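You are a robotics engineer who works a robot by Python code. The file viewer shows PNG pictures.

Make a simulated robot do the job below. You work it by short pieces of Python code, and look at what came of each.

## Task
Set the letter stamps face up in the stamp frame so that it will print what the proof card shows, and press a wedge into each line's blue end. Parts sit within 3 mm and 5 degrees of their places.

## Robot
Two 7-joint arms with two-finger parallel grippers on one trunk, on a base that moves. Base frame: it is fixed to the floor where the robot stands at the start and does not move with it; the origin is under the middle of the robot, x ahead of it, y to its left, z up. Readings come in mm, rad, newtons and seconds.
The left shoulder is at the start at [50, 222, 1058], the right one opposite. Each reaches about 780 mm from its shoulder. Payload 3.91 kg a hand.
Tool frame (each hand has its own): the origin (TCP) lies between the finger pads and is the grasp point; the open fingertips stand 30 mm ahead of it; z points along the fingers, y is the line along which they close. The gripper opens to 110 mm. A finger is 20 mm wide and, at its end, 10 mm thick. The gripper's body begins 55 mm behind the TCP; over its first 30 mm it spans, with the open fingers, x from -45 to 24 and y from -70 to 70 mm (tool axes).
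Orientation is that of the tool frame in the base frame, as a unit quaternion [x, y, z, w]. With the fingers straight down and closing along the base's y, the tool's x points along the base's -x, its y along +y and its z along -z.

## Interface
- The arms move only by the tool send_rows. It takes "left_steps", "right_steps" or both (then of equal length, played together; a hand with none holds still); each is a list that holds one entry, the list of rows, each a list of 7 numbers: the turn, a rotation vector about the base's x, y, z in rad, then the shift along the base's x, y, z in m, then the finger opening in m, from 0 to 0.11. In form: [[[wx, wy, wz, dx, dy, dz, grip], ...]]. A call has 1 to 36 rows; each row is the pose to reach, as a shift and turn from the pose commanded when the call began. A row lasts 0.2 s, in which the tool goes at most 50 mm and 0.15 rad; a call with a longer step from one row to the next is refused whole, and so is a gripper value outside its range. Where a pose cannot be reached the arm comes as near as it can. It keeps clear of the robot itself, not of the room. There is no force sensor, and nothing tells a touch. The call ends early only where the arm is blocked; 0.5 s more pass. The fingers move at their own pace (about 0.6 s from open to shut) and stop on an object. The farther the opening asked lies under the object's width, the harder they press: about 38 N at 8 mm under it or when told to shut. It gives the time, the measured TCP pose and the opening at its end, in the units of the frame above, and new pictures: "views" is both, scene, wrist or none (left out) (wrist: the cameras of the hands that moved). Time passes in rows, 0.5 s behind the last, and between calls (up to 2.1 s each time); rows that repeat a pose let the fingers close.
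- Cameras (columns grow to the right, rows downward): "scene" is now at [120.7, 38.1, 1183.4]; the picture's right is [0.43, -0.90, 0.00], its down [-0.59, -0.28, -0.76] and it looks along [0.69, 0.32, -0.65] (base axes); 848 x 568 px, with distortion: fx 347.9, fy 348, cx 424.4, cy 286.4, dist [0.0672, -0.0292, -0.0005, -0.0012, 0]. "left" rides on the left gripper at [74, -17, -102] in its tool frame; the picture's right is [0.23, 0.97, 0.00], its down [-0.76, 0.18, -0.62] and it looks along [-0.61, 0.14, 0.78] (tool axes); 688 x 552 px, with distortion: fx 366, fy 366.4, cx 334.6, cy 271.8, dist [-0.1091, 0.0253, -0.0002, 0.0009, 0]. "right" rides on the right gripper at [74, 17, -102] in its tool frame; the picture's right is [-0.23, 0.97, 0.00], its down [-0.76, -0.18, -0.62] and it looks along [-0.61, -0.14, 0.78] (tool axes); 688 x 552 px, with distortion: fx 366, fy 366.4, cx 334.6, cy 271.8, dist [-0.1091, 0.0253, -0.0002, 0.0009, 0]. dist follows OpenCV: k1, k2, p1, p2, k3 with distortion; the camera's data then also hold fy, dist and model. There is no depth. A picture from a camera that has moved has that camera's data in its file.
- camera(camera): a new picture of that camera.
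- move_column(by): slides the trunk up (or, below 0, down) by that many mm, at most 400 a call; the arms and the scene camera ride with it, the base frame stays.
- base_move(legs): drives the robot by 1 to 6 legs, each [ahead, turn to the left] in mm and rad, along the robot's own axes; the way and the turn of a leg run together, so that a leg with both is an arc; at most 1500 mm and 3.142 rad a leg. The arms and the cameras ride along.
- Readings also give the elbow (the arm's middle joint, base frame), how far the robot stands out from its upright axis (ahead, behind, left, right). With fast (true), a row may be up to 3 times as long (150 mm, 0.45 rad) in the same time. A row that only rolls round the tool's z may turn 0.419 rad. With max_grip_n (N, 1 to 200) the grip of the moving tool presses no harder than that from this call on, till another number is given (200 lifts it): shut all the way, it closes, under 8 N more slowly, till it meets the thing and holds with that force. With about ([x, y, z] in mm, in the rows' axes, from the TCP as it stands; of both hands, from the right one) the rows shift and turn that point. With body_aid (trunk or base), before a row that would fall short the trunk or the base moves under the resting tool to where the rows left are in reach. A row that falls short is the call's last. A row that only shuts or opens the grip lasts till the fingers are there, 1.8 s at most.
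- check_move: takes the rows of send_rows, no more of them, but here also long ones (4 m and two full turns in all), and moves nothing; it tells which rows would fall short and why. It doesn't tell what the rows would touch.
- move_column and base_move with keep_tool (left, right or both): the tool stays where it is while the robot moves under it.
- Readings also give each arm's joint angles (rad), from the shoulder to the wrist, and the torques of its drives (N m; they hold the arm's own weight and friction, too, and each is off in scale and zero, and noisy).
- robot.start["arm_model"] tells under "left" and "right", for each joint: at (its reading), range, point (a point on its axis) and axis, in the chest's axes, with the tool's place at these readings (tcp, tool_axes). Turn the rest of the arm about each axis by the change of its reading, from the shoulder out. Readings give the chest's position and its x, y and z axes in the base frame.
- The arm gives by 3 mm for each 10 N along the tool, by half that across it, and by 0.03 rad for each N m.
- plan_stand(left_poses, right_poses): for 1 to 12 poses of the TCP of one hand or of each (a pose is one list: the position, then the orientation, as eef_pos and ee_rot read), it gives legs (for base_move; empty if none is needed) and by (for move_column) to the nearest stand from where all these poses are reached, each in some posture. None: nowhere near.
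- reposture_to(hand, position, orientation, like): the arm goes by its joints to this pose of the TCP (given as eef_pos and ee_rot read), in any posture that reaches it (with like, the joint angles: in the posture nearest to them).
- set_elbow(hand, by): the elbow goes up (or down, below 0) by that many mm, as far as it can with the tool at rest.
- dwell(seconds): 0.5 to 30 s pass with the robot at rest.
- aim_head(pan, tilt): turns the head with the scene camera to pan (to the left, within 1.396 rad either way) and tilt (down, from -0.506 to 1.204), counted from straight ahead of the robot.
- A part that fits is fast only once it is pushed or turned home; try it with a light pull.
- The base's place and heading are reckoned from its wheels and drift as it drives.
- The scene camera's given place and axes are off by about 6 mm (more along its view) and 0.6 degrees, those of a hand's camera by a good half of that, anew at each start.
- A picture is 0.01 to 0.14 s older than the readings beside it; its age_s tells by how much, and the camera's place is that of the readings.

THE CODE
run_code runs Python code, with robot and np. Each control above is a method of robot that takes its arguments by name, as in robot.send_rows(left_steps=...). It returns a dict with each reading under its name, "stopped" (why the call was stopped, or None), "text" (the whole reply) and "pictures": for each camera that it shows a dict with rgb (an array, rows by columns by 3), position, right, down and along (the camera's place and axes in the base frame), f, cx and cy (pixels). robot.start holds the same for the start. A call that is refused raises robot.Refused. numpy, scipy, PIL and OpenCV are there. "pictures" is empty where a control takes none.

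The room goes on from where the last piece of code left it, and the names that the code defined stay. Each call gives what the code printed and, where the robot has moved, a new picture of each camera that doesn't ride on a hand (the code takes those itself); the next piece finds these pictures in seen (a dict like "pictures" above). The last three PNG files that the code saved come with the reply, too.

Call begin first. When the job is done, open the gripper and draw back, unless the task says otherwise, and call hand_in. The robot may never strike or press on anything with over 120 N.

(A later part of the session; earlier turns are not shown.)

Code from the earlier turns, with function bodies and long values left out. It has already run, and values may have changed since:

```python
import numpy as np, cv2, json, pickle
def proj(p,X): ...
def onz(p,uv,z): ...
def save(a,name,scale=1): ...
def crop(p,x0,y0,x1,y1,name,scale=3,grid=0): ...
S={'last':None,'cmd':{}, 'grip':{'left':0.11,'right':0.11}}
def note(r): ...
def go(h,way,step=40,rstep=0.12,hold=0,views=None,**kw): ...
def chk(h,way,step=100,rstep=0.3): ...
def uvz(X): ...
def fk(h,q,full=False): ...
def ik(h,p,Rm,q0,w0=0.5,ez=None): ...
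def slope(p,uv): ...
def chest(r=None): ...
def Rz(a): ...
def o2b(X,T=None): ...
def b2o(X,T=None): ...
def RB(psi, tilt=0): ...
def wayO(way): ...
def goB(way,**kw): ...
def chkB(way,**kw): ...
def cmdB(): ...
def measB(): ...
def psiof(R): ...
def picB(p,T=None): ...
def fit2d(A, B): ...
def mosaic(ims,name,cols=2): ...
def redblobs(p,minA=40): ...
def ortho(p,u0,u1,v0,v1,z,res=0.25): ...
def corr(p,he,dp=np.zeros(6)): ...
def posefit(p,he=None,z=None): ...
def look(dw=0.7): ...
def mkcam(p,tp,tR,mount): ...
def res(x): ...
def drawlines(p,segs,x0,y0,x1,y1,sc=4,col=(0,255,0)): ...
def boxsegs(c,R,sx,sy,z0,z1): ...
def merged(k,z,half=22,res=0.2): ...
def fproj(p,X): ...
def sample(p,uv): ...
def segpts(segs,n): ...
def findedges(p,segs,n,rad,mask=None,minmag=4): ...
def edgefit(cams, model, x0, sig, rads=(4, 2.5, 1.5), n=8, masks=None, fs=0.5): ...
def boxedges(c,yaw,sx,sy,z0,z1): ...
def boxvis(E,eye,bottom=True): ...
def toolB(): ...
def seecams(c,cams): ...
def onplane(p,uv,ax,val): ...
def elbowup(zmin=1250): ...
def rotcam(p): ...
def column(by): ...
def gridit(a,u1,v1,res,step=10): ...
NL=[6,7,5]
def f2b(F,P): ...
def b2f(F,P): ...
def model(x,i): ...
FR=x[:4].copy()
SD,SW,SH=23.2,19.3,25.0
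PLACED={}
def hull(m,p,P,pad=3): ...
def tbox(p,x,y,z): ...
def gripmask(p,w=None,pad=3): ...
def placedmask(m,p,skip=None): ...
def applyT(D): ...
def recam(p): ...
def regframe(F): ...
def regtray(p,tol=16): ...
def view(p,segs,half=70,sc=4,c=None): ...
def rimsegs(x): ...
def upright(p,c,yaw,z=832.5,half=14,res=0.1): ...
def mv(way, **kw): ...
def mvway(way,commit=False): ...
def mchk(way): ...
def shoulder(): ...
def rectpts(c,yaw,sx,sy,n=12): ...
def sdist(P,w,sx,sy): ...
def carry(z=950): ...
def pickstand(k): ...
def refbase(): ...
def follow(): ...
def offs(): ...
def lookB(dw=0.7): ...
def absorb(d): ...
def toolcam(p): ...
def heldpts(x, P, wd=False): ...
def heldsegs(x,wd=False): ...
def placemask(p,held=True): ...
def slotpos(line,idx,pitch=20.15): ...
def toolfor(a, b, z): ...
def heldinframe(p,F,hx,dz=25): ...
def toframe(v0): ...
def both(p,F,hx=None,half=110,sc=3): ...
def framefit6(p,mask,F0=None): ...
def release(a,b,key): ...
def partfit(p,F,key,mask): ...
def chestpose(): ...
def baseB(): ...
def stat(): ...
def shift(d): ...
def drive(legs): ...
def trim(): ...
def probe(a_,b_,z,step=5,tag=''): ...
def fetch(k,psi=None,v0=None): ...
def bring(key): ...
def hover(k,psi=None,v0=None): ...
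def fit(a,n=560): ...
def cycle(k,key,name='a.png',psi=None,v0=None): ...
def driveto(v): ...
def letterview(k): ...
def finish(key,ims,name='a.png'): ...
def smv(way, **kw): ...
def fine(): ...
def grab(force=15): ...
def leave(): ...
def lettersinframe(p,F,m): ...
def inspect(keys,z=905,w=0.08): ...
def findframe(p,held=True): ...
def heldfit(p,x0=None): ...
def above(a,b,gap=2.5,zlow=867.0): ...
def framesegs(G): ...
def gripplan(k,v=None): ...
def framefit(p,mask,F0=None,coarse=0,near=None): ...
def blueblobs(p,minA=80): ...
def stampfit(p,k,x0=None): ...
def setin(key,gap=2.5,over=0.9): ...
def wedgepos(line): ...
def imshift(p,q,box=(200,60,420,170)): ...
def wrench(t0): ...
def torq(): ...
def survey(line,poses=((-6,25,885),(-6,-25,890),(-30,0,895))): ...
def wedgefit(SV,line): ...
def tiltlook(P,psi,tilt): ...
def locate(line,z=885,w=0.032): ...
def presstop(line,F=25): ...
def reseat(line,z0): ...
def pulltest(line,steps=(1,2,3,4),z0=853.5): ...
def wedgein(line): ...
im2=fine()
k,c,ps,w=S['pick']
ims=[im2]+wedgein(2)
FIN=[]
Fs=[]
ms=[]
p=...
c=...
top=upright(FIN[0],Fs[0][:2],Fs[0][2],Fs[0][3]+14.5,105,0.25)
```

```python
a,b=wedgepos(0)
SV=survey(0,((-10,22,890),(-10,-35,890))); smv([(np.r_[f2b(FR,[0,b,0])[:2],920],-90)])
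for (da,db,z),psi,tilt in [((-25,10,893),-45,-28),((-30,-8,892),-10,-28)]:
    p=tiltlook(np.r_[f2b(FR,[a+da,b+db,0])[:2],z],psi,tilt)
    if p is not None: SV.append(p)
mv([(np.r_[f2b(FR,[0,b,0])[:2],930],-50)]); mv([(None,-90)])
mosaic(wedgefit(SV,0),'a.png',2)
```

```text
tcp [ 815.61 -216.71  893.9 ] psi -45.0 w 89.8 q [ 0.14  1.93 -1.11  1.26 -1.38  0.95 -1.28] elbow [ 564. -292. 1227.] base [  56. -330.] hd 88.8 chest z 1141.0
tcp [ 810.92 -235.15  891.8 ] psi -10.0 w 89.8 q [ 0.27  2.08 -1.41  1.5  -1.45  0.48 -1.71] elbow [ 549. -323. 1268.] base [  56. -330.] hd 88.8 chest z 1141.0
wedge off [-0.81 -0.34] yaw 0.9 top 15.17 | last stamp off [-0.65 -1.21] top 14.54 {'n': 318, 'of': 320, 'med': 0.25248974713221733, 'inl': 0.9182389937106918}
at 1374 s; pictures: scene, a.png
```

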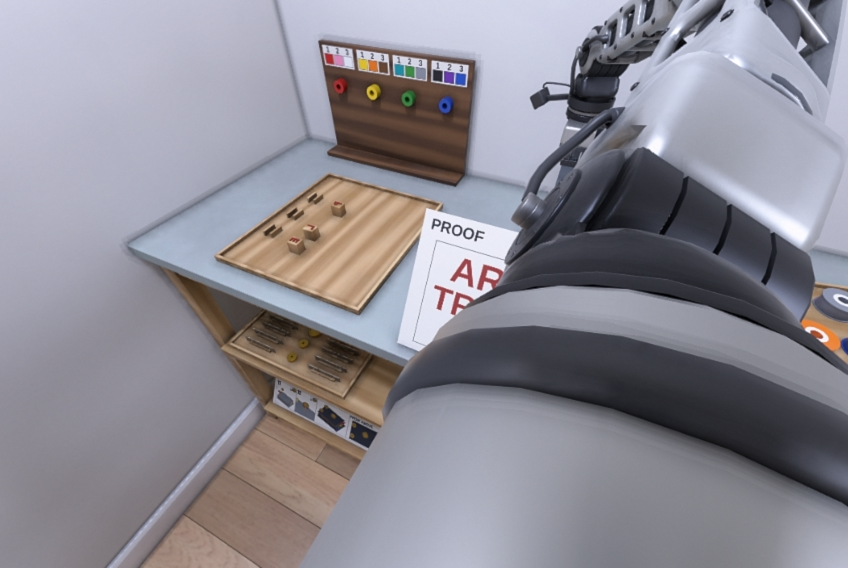

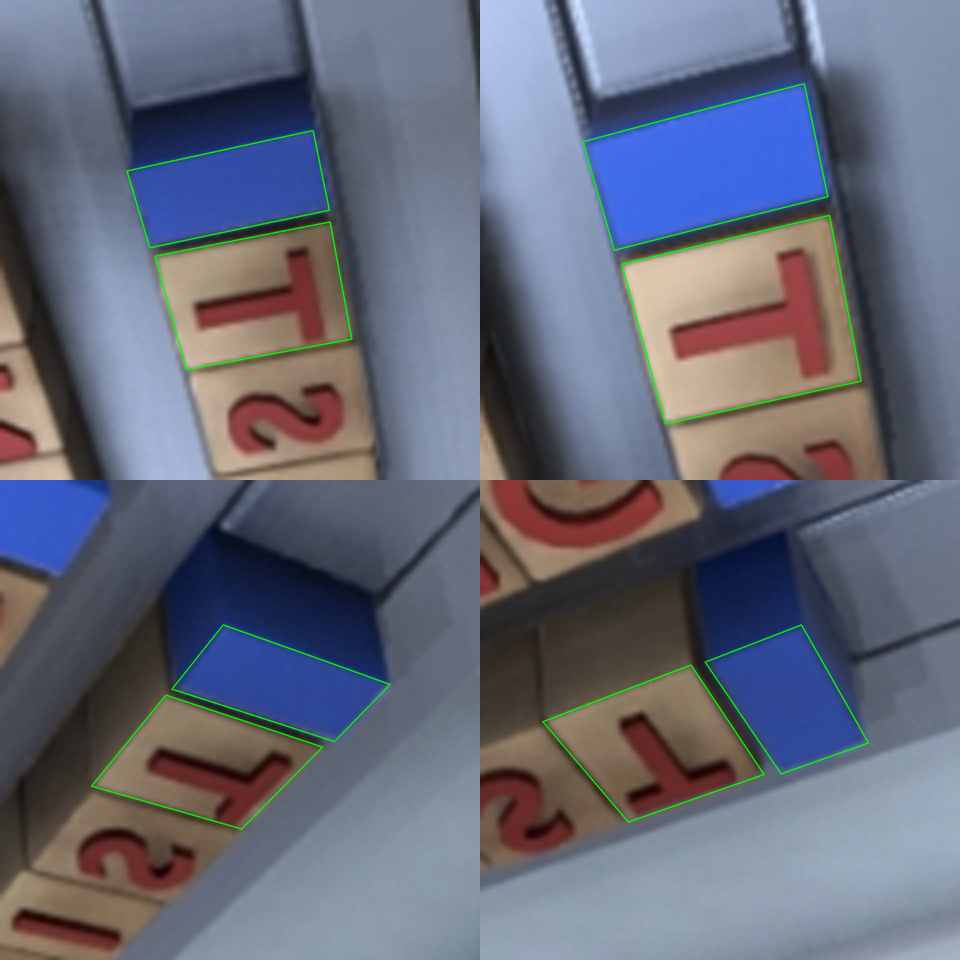

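```python
smv([([760,-220,1000],-90,0.11),([730,-170,1080],-90,0.11)],max_grip_n=200); elbowup(1240); stat()
column(90); stat()
smv([([620,-60,1170],-60,0.11),([450,20,1170],-10,0.11),([330,40,1170],10,0.11)]); stat()
r=note(robot.aim_head(pan=-1.0,tilt=0.8)); E1=picB(r['pictures']['scene'])
print('card foot, left front',onz(E1,proj(E1,[[405,-82,800]]),800))
save(drawlines(E1,[np.array(s_,float) for s_ in [[(436,12,814),(783,12,814)],[(783,12,814),(783,325,814)],[(783,325,814),(436,325,814)],[(436,325,814),(436,12,814)],[(407,-82,799),(555,-79,799)]]],0,0,848,568,1),'a.png')
```

```text
tcp [ 729.44 -166.76 1080.8 ] psi -90.2 w 109.5 q [ 0.26  2.36 -1.02  1.35 -0.64  1.28 -0.91] elbow [ 501. -329. 1339.] base [  56. -330.] hd 88.8 chest z 1141.0
tcp [ 729.5  -167.61 1169.2 ] psi -90.2 w 109.5 q [ 0.26  2.36 -1.02  1.35 -0.64  1.29 -0.91] elbow [ 503. -328. 1425.] base [  57. -330.] hd 88.8 chest z 1231.2
tcp [ 329.44   41.19 1168.9 ] psi 9.8 w 109.5 q [-0.38  2.35  0.51  1.98 -0.9   1.3  -1.09] elbow [ 486. -189. 1424.] base [  57. -330.] hd 88.8 chest z 1231.7
card foot, left front [[405. -82. 800.]]
at 1382 s; pictures: scene, a.png
```

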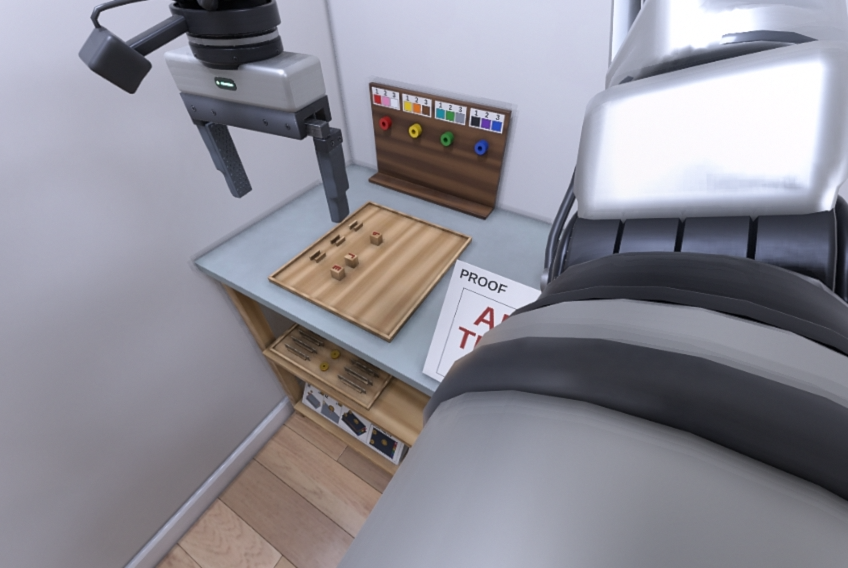

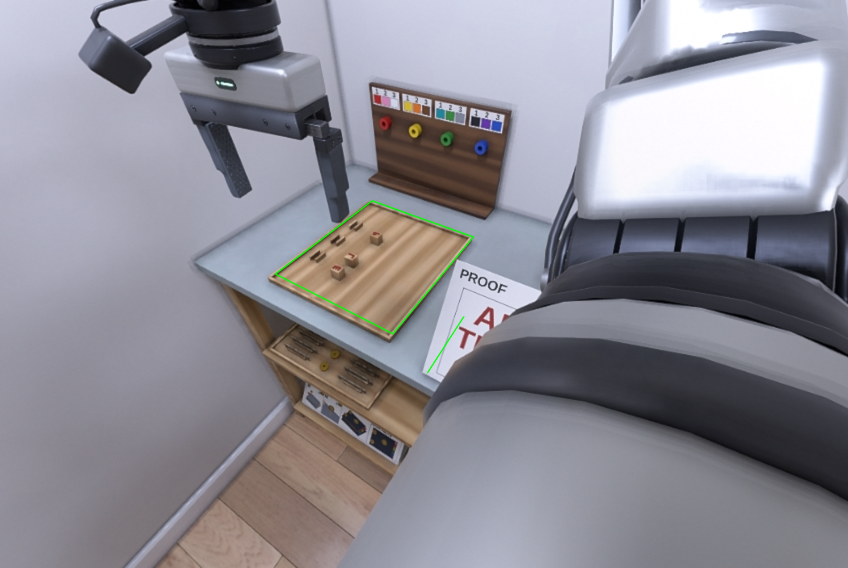

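```python
way=[(b2o([560,-80,1170])-S['DP'],Rz(S['T'][0])*RB(-40,-10)*S['DR'].inv(),0.11)]
t=chk('right',way); print(t)
if t.startswith('every'):
    go('right',way); S['psi']=-40; p=lookB(); save(p['rgb'],'a.png',1.5)
    smv([([330,40,1170],10,0.11)])
stat(); print(S['last']['left_width'],S['last']['right_width'])
```

```text
every row is in reach
tcp [ 327.19   42.71 1169.6 ] psi 10.2 w 109.5 q [-0.41  2.34  0.54  1.97 -0.92  1.32 -1.09] elbow [ 488. -190. 1420.] base [  57. -330.] hd 88.8 chest z 1231.5
109.9 109.5
at 1387 s; pictures: scene, a.png
```

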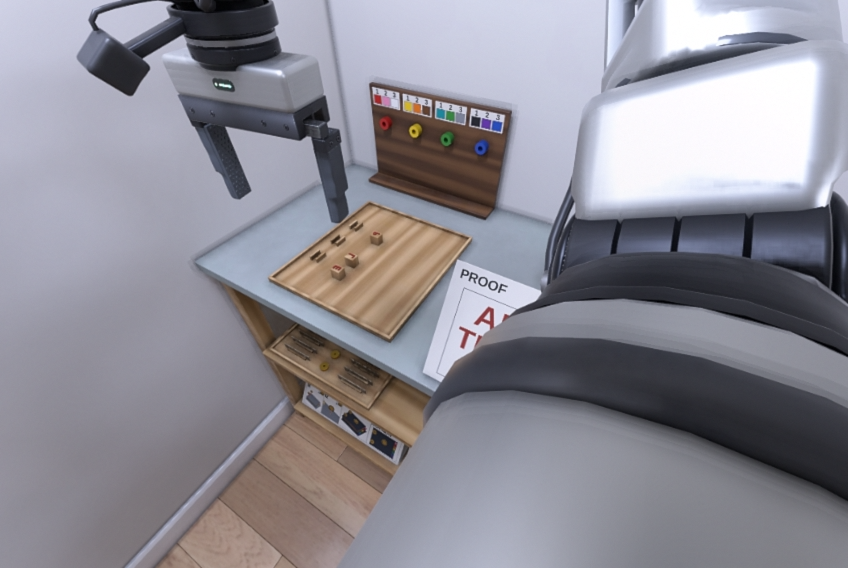

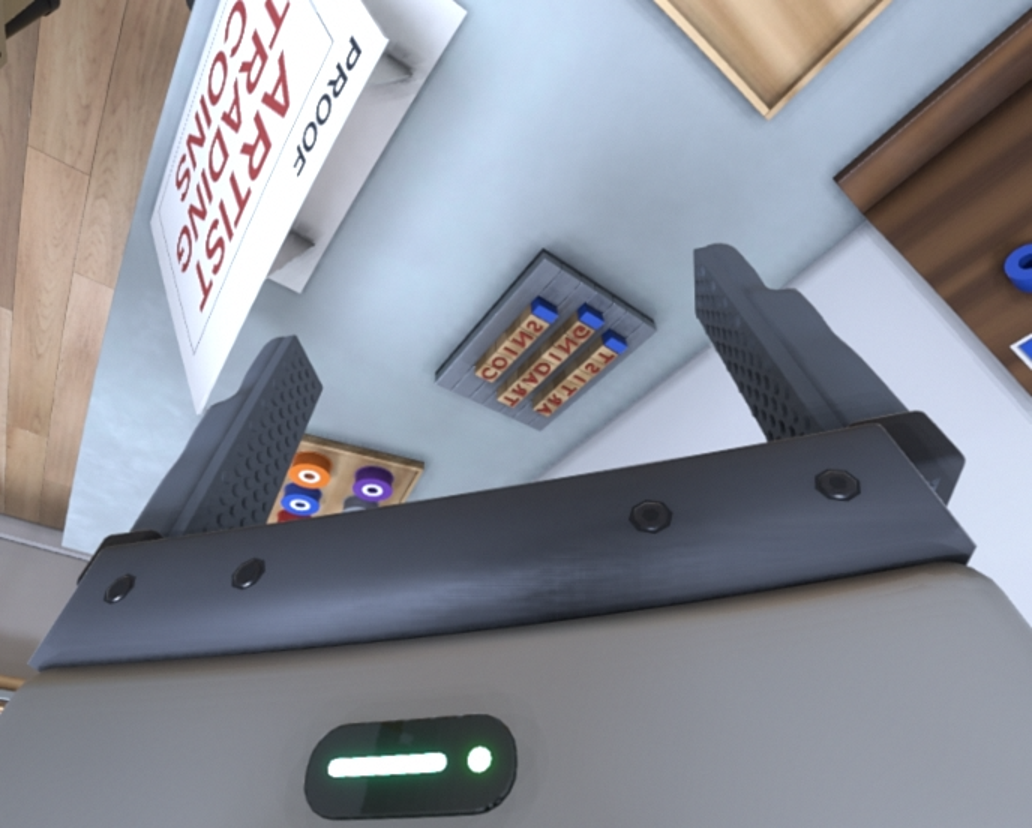

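Request:
hand_in()

```text
Handed in.
```

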